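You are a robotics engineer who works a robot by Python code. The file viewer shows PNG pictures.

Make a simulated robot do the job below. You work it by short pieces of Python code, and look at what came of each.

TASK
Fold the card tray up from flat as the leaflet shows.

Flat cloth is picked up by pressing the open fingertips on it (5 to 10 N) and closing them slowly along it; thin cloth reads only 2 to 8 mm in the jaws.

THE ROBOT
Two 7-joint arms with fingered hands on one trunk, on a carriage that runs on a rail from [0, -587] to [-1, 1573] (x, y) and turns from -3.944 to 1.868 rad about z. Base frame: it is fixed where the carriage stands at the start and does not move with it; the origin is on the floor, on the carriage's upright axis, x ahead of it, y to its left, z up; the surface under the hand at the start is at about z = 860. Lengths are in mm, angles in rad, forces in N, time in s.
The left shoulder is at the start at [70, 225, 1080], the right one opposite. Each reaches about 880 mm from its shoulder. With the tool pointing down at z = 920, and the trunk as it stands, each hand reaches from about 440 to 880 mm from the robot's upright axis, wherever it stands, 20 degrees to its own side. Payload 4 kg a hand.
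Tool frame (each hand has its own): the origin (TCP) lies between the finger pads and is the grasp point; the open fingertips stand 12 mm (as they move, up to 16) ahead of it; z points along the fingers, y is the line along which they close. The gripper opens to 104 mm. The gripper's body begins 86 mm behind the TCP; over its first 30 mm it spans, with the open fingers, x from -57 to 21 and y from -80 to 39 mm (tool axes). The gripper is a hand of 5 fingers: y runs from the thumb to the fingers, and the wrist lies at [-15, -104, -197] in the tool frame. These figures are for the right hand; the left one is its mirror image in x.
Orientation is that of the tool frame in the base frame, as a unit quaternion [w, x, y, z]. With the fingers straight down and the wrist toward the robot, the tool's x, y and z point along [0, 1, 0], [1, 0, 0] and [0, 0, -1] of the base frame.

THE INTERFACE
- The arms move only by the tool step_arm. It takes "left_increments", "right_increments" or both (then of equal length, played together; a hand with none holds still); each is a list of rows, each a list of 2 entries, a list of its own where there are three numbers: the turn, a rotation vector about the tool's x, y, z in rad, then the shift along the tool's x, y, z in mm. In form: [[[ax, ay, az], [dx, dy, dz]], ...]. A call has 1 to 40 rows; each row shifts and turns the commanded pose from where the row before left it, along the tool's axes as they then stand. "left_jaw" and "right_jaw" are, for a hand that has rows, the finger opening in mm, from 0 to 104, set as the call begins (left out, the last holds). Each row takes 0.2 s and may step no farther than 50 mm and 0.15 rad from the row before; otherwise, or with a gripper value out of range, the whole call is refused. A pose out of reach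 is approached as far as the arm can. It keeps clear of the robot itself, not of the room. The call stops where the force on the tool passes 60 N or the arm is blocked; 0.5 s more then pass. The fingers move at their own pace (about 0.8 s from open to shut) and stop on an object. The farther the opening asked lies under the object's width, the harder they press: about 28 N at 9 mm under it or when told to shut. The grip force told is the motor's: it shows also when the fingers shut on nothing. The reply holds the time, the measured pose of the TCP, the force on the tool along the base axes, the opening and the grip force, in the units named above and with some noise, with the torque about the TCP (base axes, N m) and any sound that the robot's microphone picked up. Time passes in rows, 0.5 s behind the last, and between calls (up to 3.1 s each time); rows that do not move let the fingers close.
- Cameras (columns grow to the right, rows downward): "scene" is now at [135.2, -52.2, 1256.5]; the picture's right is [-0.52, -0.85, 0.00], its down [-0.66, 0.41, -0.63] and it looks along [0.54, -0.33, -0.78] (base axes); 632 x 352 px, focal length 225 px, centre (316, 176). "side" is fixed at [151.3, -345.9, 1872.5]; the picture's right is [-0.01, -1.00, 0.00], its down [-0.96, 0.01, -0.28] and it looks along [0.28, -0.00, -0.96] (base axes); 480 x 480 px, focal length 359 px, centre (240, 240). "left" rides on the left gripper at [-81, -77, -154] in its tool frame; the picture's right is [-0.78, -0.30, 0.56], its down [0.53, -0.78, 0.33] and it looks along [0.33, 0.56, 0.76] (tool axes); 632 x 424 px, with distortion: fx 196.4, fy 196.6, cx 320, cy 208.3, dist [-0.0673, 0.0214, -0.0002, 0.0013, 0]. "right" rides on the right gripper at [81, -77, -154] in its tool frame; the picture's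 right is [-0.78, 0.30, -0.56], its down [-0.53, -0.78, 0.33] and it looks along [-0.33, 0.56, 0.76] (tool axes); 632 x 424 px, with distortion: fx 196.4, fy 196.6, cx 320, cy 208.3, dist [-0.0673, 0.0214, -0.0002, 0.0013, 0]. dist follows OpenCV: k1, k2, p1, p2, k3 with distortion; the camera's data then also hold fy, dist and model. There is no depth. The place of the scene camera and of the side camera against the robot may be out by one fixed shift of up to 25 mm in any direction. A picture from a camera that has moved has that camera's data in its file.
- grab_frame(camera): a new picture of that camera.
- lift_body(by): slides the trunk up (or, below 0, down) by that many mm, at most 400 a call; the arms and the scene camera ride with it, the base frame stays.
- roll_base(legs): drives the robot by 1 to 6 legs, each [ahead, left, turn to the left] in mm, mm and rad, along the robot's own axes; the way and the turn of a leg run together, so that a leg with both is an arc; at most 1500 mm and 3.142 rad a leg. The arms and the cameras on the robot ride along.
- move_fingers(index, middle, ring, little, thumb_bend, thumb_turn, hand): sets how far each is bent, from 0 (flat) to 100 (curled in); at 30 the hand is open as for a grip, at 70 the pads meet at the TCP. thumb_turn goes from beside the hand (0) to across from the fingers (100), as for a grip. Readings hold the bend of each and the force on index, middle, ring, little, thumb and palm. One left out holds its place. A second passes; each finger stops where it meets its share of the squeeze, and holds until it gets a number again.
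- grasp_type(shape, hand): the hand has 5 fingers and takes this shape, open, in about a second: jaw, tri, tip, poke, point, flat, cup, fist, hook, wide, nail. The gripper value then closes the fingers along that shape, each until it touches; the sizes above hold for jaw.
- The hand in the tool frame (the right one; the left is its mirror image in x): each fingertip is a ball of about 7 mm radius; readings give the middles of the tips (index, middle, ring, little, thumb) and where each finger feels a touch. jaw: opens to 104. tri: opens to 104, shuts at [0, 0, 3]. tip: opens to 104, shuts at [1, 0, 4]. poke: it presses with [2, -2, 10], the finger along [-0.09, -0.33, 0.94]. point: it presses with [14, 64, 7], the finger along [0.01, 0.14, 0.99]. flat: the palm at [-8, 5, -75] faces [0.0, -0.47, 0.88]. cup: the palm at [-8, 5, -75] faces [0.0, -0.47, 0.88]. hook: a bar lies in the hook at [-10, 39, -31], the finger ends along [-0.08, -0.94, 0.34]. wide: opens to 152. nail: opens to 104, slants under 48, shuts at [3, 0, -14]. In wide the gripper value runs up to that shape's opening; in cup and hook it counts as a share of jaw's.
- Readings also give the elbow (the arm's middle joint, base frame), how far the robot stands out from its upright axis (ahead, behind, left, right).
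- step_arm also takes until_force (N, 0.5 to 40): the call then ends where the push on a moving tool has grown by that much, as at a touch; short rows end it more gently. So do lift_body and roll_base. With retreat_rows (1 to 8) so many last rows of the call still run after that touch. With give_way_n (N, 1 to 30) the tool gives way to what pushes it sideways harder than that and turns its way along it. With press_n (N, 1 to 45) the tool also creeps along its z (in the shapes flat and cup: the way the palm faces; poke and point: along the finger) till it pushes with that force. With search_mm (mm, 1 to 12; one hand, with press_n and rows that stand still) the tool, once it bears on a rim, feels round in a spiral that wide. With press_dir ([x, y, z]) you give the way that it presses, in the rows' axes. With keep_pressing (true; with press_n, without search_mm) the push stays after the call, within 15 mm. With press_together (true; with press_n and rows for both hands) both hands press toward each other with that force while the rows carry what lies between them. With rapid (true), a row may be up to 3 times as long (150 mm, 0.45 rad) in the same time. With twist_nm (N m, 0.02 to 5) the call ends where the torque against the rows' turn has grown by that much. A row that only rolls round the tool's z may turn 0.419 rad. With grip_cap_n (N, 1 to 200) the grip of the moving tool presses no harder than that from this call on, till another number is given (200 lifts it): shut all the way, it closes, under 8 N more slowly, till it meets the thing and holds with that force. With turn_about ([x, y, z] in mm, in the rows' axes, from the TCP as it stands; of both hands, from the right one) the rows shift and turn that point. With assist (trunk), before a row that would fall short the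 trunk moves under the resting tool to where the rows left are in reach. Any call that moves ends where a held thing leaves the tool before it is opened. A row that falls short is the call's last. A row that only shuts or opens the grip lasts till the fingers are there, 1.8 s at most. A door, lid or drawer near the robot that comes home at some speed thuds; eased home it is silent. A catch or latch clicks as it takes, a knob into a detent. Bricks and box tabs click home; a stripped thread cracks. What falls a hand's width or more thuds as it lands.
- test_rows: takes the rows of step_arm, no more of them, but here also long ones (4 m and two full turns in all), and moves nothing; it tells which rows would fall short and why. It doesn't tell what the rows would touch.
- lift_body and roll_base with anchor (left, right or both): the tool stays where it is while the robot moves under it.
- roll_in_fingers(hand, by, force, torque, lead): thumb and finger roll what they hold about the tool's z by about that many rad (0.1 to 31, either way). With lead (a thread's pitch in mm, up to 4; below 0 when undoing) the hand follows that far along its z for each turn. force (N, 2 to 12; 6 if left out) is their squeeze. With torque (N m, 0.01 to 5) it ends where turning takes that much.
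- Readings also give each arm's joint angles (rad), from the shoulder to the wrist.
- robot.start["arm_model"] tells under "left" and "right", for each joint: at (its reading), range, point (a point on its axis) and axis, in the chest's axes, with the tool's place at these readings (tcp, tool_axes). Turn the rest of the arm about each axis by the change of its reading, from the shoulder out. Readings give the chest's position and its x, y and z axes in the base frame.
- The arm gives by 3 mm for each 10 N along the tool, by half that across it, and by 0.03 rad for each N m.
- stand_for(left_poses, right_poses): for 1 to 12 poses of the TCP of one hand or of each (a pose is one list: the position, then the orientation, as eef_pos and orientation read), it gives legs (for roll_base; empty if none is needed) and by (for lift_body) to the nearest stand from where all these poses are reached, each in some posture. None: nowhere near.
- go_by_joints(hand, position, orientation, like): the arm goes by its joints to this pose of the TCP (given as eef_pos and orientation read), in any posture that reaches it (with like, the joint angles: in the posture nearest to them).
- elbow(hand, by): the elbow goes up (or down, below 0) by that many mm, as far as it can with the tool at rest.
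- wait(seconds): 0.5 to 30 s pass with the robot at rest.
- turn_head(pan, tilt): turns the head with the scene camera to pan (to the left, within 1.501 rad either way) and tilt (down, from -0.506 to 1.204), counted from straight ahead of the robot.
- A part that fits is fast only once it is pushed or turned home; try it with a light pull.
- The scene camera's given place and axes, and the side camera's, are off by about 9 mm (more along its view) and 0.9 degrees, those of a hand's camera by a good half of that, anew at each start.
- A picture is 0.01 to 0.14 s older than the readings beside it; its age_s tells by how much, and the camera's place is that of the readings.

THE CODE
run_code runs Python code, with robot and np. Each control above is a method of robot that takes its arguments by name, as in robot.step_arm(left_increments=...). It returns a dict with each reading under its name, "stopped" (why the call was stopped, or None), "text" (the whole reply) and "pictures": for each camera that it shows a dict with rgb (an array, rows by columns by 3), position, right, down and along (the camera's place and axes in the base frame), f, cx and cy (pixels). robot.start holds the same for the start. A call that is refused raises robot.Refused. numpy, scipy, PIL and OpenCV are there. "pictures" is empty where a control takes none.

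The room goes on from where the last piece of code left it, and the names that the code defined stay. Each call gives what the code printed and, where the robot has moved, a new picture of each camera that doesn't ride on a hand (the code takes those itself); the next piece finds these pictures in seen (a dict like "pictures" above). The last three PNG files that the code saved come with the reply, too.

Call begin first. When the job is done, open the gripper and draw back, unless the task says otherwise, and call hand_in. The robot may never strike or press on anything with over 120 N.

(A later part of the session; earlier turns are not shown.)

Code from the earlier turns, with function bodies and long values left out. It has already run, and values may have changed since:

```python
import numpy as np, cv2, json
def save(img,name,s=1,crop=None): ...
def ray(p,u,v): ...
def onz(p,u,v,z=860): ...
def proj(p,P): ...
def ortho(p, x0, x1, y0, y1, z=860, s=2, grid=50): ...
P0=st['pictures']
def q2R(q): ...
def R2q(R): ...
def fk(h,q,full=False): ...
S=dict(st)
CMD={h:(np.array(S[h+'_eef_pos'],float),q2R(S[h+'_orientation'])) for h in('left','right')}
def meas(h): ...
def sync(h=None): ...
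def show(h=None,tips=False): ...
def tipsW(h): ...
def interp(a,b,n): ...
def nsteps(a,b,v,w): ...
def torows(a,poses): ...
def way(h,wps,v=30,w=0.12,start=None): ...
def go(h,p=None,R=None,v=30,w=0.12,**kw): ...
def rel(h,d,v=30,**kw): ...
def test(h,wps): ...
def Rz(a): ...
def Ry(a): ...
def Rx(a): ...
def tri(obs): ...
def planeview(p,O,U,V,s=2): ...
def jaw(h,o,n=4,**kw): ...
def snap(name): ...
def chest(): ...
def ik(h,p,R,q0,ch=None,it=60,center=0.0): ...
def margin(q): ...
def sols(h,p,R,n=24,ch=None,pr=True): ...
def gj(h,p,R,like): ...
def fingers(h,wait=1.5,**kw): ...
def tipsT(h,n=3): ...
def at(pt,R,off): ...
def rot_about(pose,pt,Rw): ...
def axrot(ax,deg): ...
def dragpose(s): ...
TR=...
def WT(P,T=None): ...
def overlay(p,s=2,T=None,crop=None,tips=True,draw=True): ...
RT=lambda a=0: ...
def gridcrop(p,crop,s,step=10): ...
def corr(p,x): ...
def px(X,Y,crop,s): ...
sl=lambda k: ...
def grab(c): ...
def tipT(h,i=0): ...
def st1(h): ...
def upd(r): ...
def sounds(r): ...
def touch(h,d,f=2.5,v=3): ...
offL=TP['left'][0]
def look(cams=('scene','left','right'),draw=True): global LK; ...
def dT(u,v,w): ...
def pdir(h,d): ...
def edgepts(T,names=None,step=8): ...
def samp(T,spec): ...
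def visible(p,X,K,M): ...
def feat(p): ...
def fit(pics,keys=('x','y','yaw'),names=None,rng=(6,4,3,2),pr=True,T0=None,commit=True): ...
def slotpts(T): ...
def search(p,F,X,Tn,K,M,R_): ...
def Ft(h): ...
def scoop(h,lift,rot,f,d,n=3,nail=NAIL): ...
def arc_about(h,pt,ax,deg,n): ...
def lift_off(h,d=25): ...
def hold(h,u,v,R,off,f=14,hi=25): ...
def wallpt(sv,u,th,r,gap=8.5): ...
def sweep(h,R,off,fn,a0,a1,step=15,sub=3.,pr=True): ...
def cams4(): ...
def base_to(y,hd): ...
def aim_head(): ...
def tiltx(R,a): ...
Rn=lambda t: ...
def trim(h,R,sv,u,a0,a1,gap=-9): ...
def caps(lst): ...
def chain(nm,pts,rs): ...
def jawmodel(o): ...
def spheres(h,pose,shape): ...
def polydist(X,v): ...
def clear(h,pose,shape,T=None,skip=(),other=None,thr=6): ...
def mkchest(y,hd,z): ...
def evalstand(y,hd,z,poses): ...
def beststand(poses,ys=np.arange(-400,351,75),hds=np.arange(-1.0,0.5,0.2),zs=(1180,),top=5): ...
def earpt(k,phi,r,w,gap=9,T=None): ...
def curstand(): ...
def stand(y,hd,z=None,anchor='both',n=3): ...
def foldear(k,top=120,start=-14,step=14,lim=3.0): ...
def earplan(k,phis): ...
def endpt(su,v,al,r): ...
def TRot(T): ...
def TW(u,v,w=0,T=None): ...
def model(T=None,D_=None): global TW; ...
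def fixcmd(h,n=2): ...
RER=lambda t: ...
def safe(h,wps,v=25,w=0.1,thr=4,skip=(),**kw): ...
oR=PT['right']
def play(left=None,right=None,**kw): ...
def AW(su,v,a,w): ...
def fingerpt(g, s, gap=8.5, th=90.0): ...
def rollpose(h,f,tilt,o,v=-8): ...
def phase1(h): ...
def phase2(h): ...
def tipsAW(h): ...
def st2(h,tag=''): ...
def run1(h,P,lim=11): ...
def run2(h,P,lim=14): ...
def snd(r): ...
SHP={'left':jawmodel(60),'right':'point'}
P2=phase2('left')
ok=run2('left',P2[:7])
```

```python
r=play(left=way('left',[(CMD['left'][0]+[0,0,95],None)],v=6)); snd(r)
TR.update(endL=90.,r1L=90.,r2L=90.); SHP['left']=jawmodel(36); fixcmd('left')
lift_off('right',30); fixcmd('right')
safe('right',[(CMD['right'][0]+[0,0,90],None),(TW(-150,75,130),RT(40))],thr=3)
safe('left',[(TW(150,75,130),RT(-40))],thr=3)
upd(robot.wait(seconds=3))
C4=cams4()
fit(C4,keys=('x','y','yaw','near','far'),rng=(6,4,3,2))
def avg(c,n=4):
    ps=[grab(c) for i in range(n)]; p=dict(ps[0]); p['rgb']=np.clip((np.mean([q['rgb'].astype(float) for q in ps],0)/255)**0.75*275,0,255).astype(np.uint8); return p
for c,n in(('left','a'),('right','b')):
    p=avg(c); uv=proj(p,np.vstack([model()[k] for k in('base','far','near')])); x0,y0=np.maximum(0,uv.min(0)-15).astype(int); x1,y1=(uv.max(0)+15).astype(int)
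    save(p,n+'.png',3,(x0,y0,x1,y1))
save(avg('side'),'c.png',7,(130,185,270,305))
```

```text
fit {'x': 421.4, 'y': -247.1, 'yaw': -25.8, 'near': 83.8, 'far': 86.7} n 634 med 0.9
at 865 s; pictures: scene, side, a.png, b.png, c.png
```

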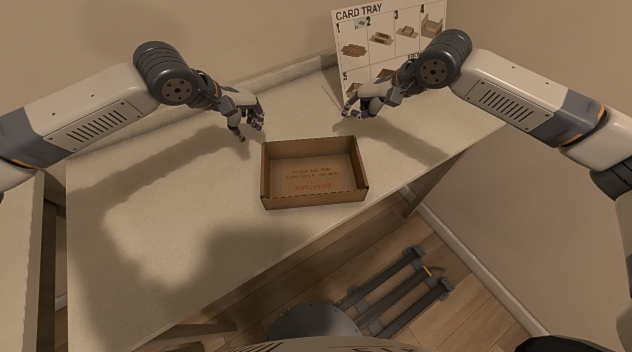

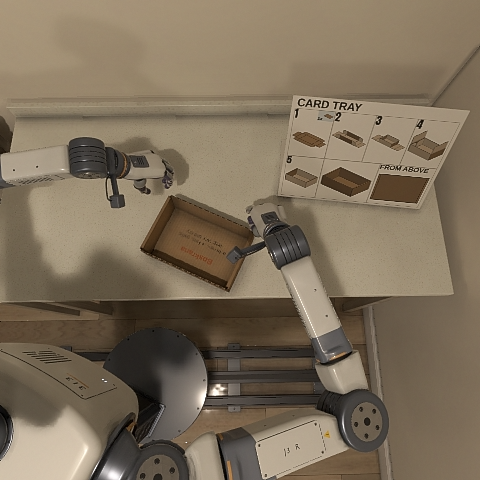

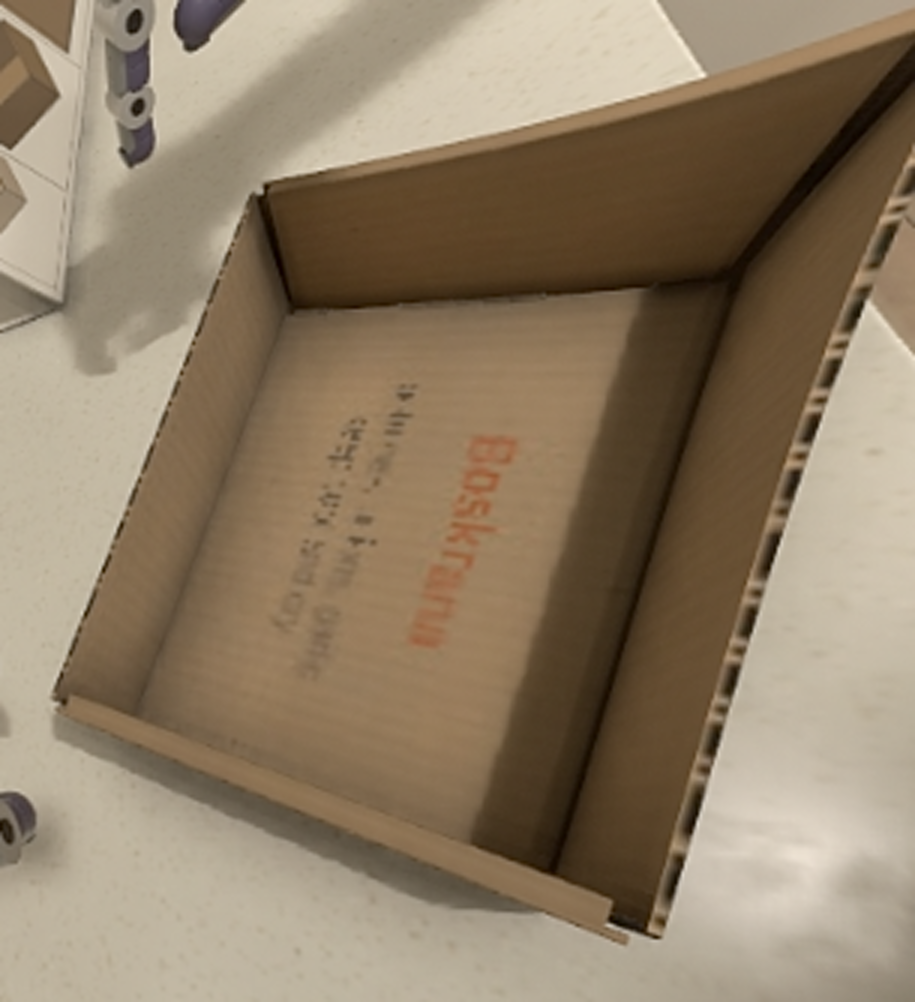

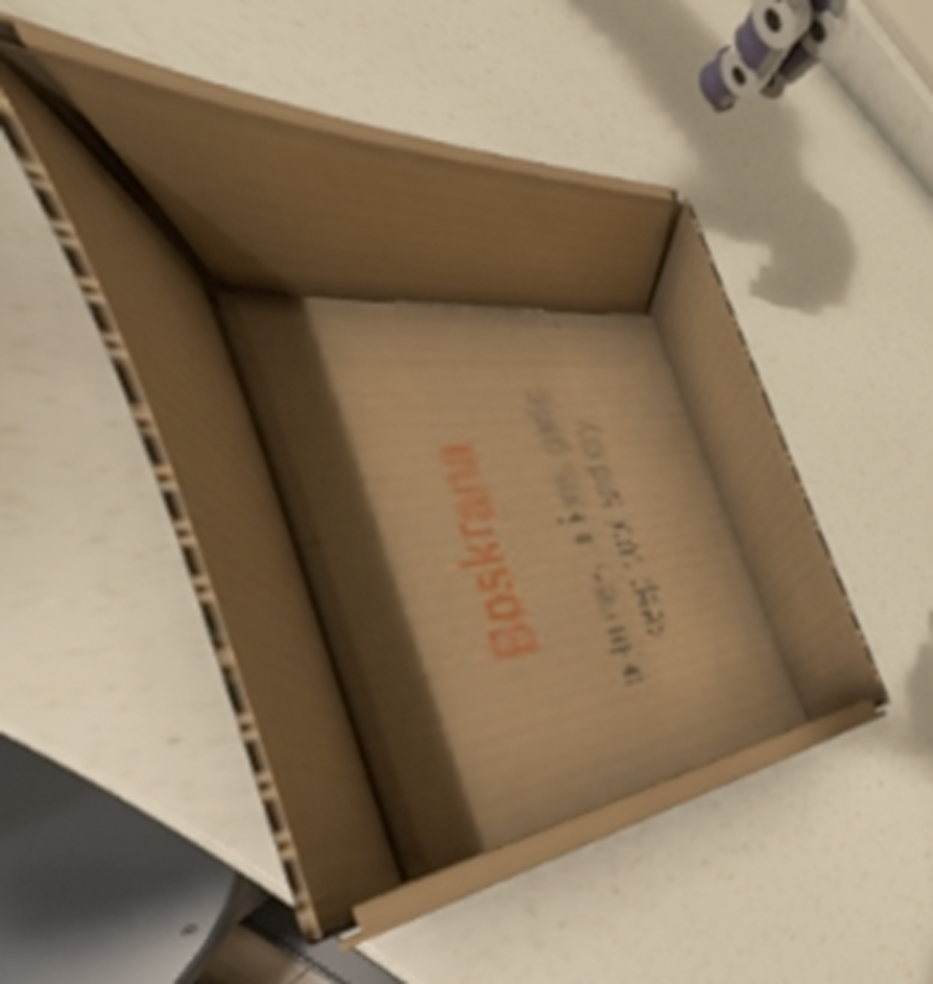

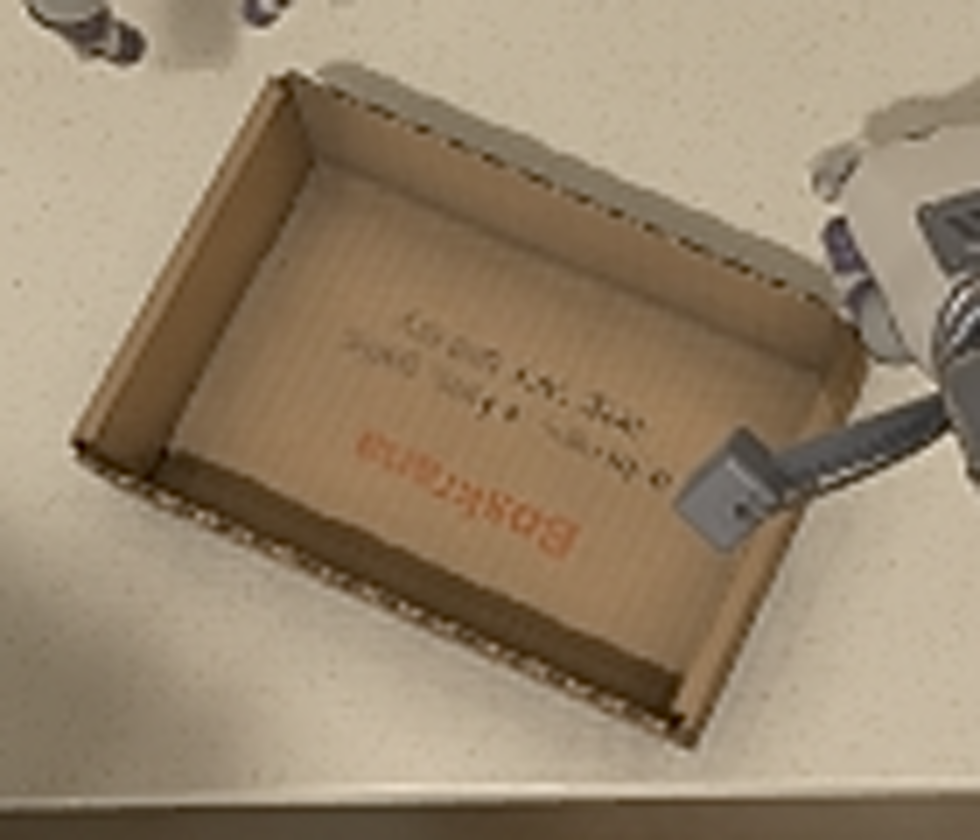

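```python
upd(robot.grasp_type(shape='point',hand='left')); upd(robot.wait(seconds=1.5)); SHP['left']='point'
RN=RT(80); U=-62
safe('right',[at(wallpt(-1,U,72,63,9)+[0,0,75],RN,oR)]); fixcmd('right')
safe('left',[at(TW(5,10,130),RT(-45),offL),at(TW(5,10,40),RT(-45),offL)]); fixcmd('left'); hold('left',5,10,RT(-45),offL,12)
fit(cams4(),keys=('x','y','yaw','near','far'),rng=(6,4,3,2))
safe('right',[at(wallpt(-1,U,72,63,9),RN,oR)],v=10,thr=3)
for t in(80,86,89,92,94,96):
    play(right=way('right',[at(wallpt(-1,U,t,63,9),RN,oR)],v=2)); print(t,tipT('right'),Ft('right'),S['right_finger forces'])
    if S['right_finger forces'][0]>4.5: break
TR['near']=91.; fit(cams4(),keys=('near','far'),rng=(6,4,3,2))
upd(robot.wait(seconds=3))
r=play(right=way('right',[at(wallpt(-1,U,74,63,9),RN,oR)],v=1.5)); snd(r)
TR['near']=87.; fit(cams4(),keys=('near','far'),rng=(6,4,3,2))
look(('left',),draw=False)
```

```text
STOPPED stopped in row 8 (left hand): the force on the tool changed by as much as was asked; the commanded pose now lies on the row's line, as far along as the tool got
L idx [3.5 8.7 7.7] thb [ 24.4 -17.3  33.4] F(uvw) [ 1.9 -0.8 11.7] ff [12.1, 0.0, 0.0, 0.0, 0.0, 0.0] touch [[-14.3, 68.3, 4.8], None, None, None, None] err [0. 0. 0.]
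fit {'x': 417.0, 'y': -250.5, 'yaw': -25.1, 'near': 86.3, 'far': 87.6} n 444 med 0.85
80 [ -64.1 -100.3   60.2] [ 0.   0.  -0.2] [0.1, 0.0, 0.0, 0.0, 0.0, 0.0]
86 [-66.  -94.3  61. ] [0.1 0.  0.8] [0.0, 0.0, 0.0, 0.0, 0.0, 0.1]
89 [-66.9 -92.8  59. ] [-0.7 -2.  -0.6] [2.1, 0.0, 0.0, 0.1, 0.0, 0.0]
92 [-66.  -88.7  60.2] [-0.6 -3.8  0.4] [3.9, 0.1, 0.1, 0.0, 0.0, 0.1]
94 [-66.1 -87.8  59.9] [-1.9 -4.4  0.3] [4.3, 0.0, 0.1, 0.0, 0.1, 0.1]
96 [-64.6 -84.4  60.4] [-2.7 -4.3 -0.2] [4.6, 0.0, 0.0, 0.0, 0.0, 0.0]
fit {'near': 92.0, 'far': 84.7} n 444 med 0.99
fit {'near': 91.6, 'far': 86.3} n 430 med 0.99
at 896 s; pictures: scene, side, a.png
```

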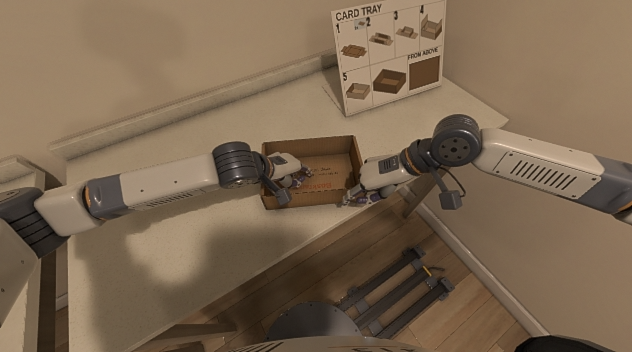

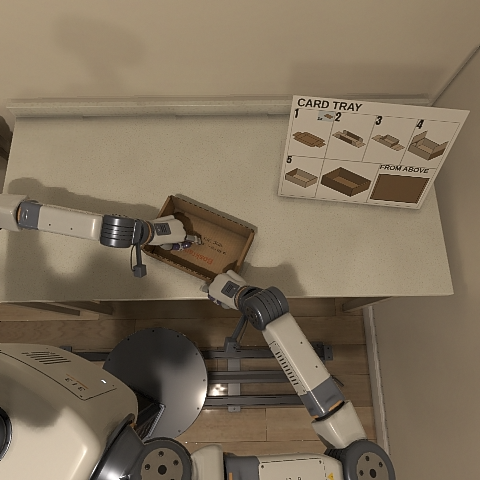

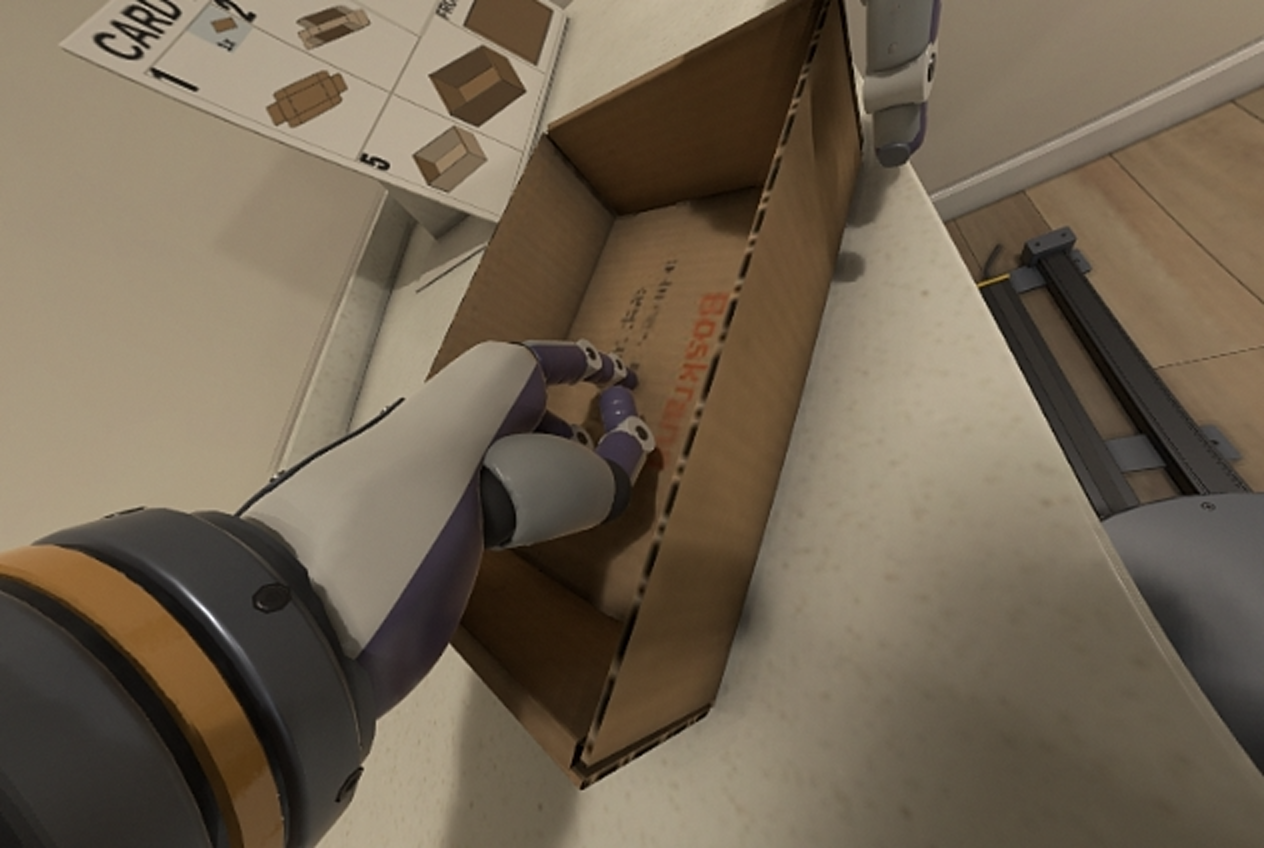

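```python
fit(cams4(),keys=('x','y','yaw','near','far'),rng=(6,4,3,2))
RF=RT(85)
print([clear('right',at(wallpt(1,U,t,63,9),RF,oR),'point',dict(TR,far=max(t,87)),other=('left',meas('left'),'point'),thr=6) for t in(74,92)])
safe('right',[(CMD['right'][0]+[0,0,60],None),at(wallpt(1,U,74,63,9)+[0,0,60],RF,oR)],thr=3); fixcmd('right')
safe('right',[at(wallpt(1,U,74,63,9),RF,oR)],v=10,thr=3)
for t in(82,86,88,90,92,94):
    play(right=way('right',[at(wallpt(1,U,t,63,9),RF,oR)],v=2)); print(t,tipT('right'),Ft('right'),S['right_finger forces'])
    if S['right_finger forces'][0]>3.2: break
r=play(right=way('right',[at(wallpt(1,U,74,63,9),RF,oR)],v=2)); snd(r)
safe('right',[(CMD['right'][0]+[0,0,60],None)],v=12,thr=2)
fit(cams4(),keys=('x','y','yaw','near','far'),rng=(6,4,3,2))
```

```text
fit {'x': 419.0, 'y': -249.1, 'yaw': -24.7, 'near': 91.4, 'far': 87.6} n 425 med 0.88
[{}, {'idx2~far': 0.1, 'idx1~far': 1.0, 'thb2~far': 5.3, 'thb1~far': 4.3, 'thb2~endR': 5.0, 'thb1~endR': 4.0, 'thb2~r1R': 4.7, 'thb1~r1R': 3.7, 'thb2~r2R': 5.2, 'thb1~r2R': 4.2}]
82 [-64.2  99.   58.4] [-0.2 -0.2 -0.3] [0.0, 0.0, 0.0, 0.0, 0.0, 0.0]
86 [-67.1  95.2  61.3] [ 1.   0.1 -0.9] [1.2, 0.0, 0.1, 0.0, 0.0, 0.1]
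88 [-65.6  94.5  61.4] [ 1.   3.4 -0.4] [2.7, 0.1, 0.0, 0.0, 0.0, 0.0]
90 [-64.5  90.7  61. ] [ 0.3  3.4 -1. ] [2.9, 0.0, 0.1, 0.0, 0.0, 0.0]
92 [-67.   88.7  62.2] [ 0.3  2.8 -1. ] [3.3, 0.0, 0.1, 0.0, 0.1, 0.0]
fit {'x': 418.2, 'y': -252.7, 'yaw': -24.8, 'near': 90.4, 'far': 90.0} n 555 med 0.99
at 911 s; pictures: scene, side
```

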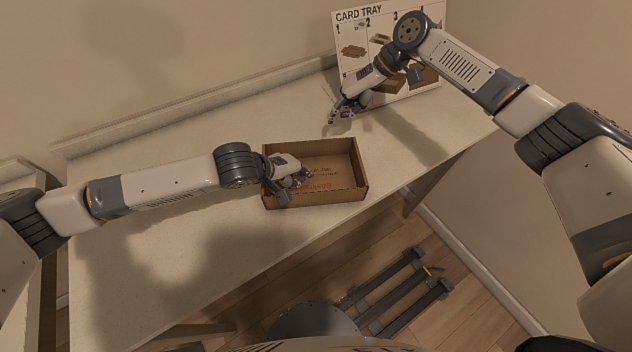

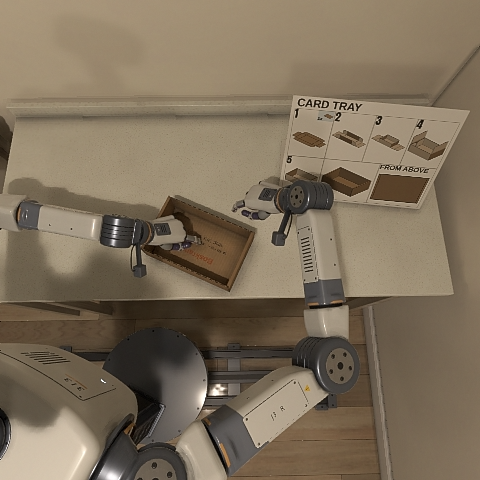

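```python
lift_off('left',30); fixcmd('left')
safe('left',[(CMD['left'][0]+[0,0,110],None),(TW(230,20,190),RT(-40))],thr=3)
U=-12
safe('right',[at(TW(U,-104,125),RN,oR)],thr=3); fixcmd('right')
safe('right',[at(TW(U,-104,60),RN,oR)],v=10,thr=3)
r=play(right=way('right',[at(TW(U,-68,60),RN,oR)],v=1.5),until_force=3); snd(r); st1('right')
r=play(right=way('right',[at(TW(U,-95,61),RN,oR),at(TW(U,-95,135),RN,oR)],v=8)); snd(r)
TR.update(x=TR['x']+20,y=TR['y']-9)
safe('right',[(TW(-230,0,190),RT(40))],thr=3)
fit(cams4(),keys=('x','y','yaw','near','far'),rng=(10,8,6,4,3,2))
print(model()['base'])
```

```text
R idx [-15.4 -68.9  57.4] thb [-44.1 -79.2  87. ] F(uvw) [ 0.6 -0.5  0. ] ff [0.2, 0.0, 0.1, 0.0, 0.1, 0.0] touch None err [-1.6 -1.3 -0.1]
fit {'x': 437.1, 'y': -256.6, 'yaw': -24.2, 'near': 92.5, 'far': 89.8} n 648 med 0.81
[[ 563.1 -174.   861. ]
 [ 458.9 -405.6  861. ]
 [ 311.2 -339.1  861. ]
 [ 415.4 -107.5  861. ]]
at 933 s; pictures: scene, side
```

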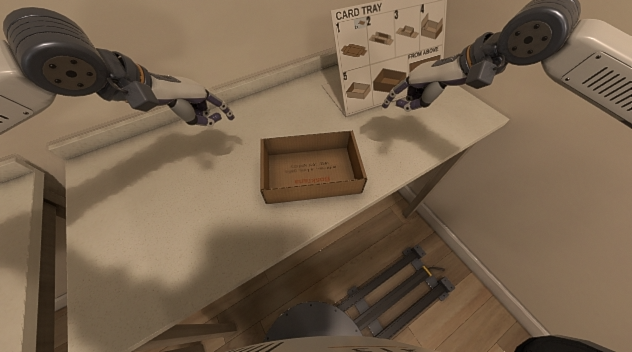

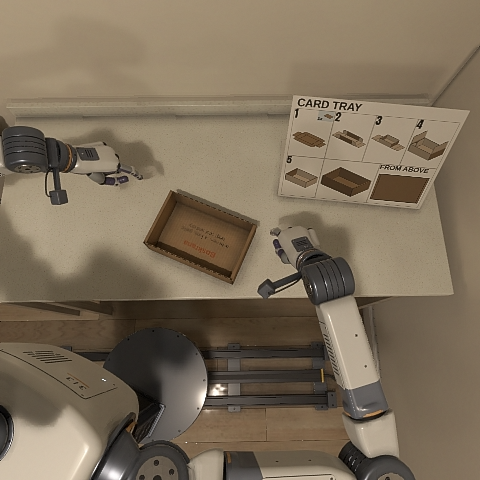

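```python
safe('left',[(TW(240,0,240),RT(-40))],thr=3); safe('right',[(TW(-240,-20,240),RT(40))],thr=3)
upd(robot.grasp_type(shape='jaw',hand='left')); upd(robot.grasp_type(shape='jaw',hand='right'))
play(left=[CMD['left']]*8,right=[CMD['right']]*8,left_jaw=104,right_jaw=104)
r=upd(robot.wait(seconds=20)); snd(r); show()
fit(cams4(),keys=('x','y','yaw','near','far'),rng=(6,4,3,2))
ims=[]
for c in('left','right'):
    p=avg(c); uv=proj(p,np.vstack([model()[k] for k in('base','far','near')])); m=uv.mean(0).astype(int); x0=max(0,m[0]-100); y0=max(0,m[1]-100)
    ims.append(cv2.resize(p['rgb'][y0:y0+200,x0:x0+200],(700,700),interpolation=cv2.INTER_CUBIC))
save(np.hstack(ims),'a.png')
now=robot.grab_frame(camera='side')['pictures']['side']['rgb']; g=lambda a:cv2.cvtColor(a,cv2.COLOR_RGB2GRAY).astype(np.float32)[92:175,285:470]
print('leaflet shift px',cv2.phaseCorrelate(g(P0['side']['rgb']),g(now)))
save(avg('side'),'b.png',6,(125,175,275,300))
```

```text
left p [ 537.4  -45.4 1105.3] err [ 1.8 -7.7  4.3] rerr 0.036 F [-0.7, 0.3, 0.6] M [-0.03, 0.0, 0.01] open 102.7 ff [0.0, 0.0, 0.0, 0.1, 0.1, 0.0] q [1.3, 1.09, -1.06, 2.09, 1.4, -1.29, 0.32]
right p [ 321.1 -464.6 1104. ] err [0.7 2.6 3. ] rerr 0.035 F [-0.3, 0.2, 0.6] M [0.0, 0.01, 0.03] open 96.2 ff [0.1, 0.1, 0.0, 0.0, 0.0, 0.1] q [1.23, 1.22, -0.99, 2.02, 1.55, -1.24, 0.01]
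fit {'x': 437.3, 'y': -256.5, 'yaw': -23.7, 'near': 91.7, 'far': 90.3} n 636 med 0.82
leaflet shift px ((0.0007665522845883288, 0.0035915334891143402), 0.9874529834146852)
at 964 s; pictures: scene, side, a.png, b.png
```

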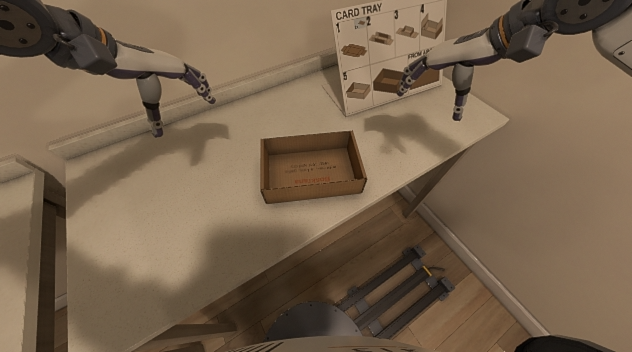

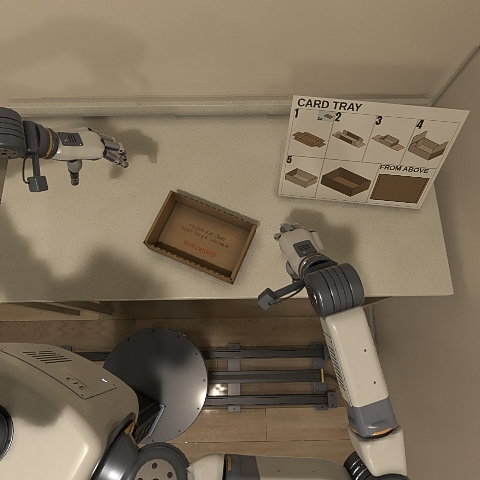

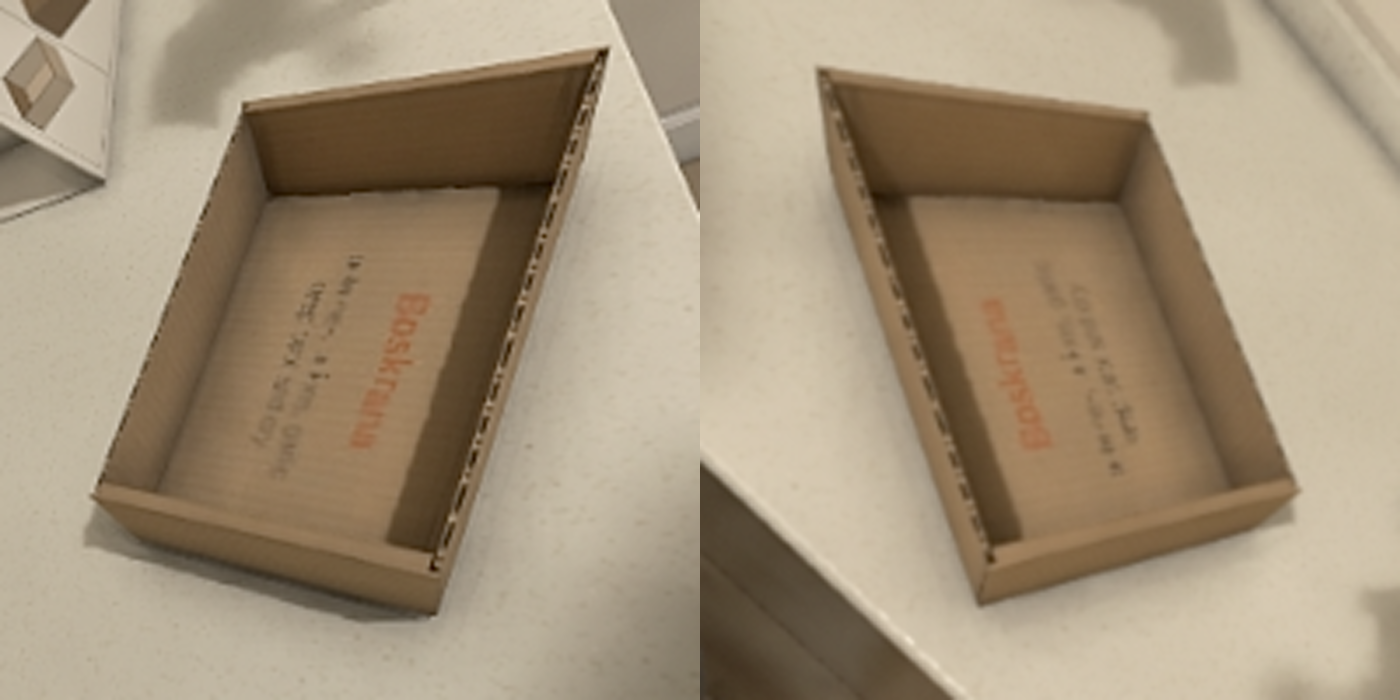

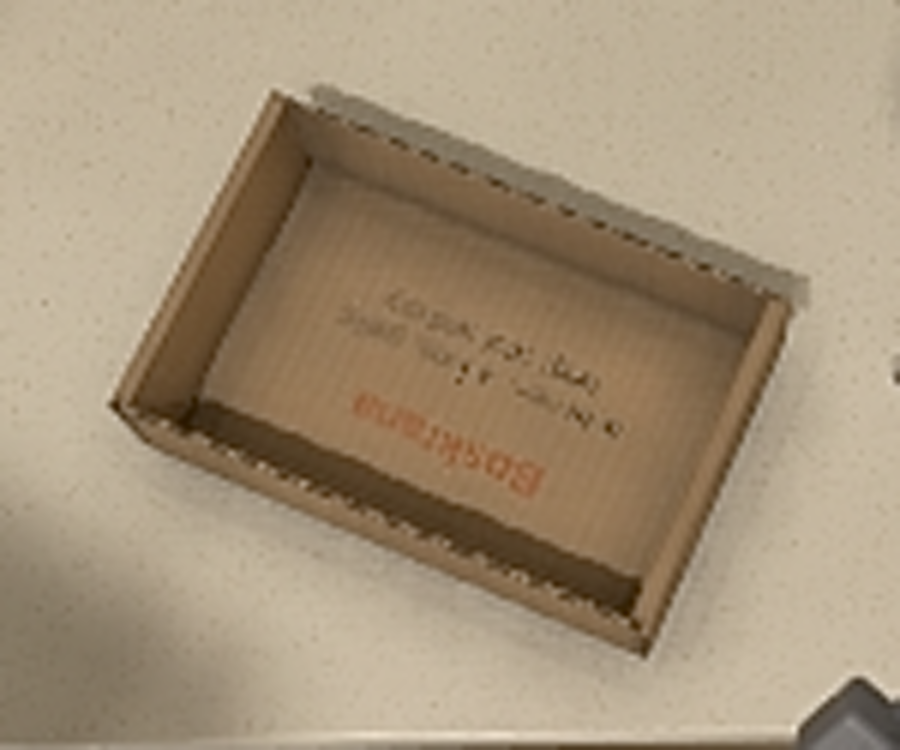

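Request:
hand_in()

```text
Handed in.
```

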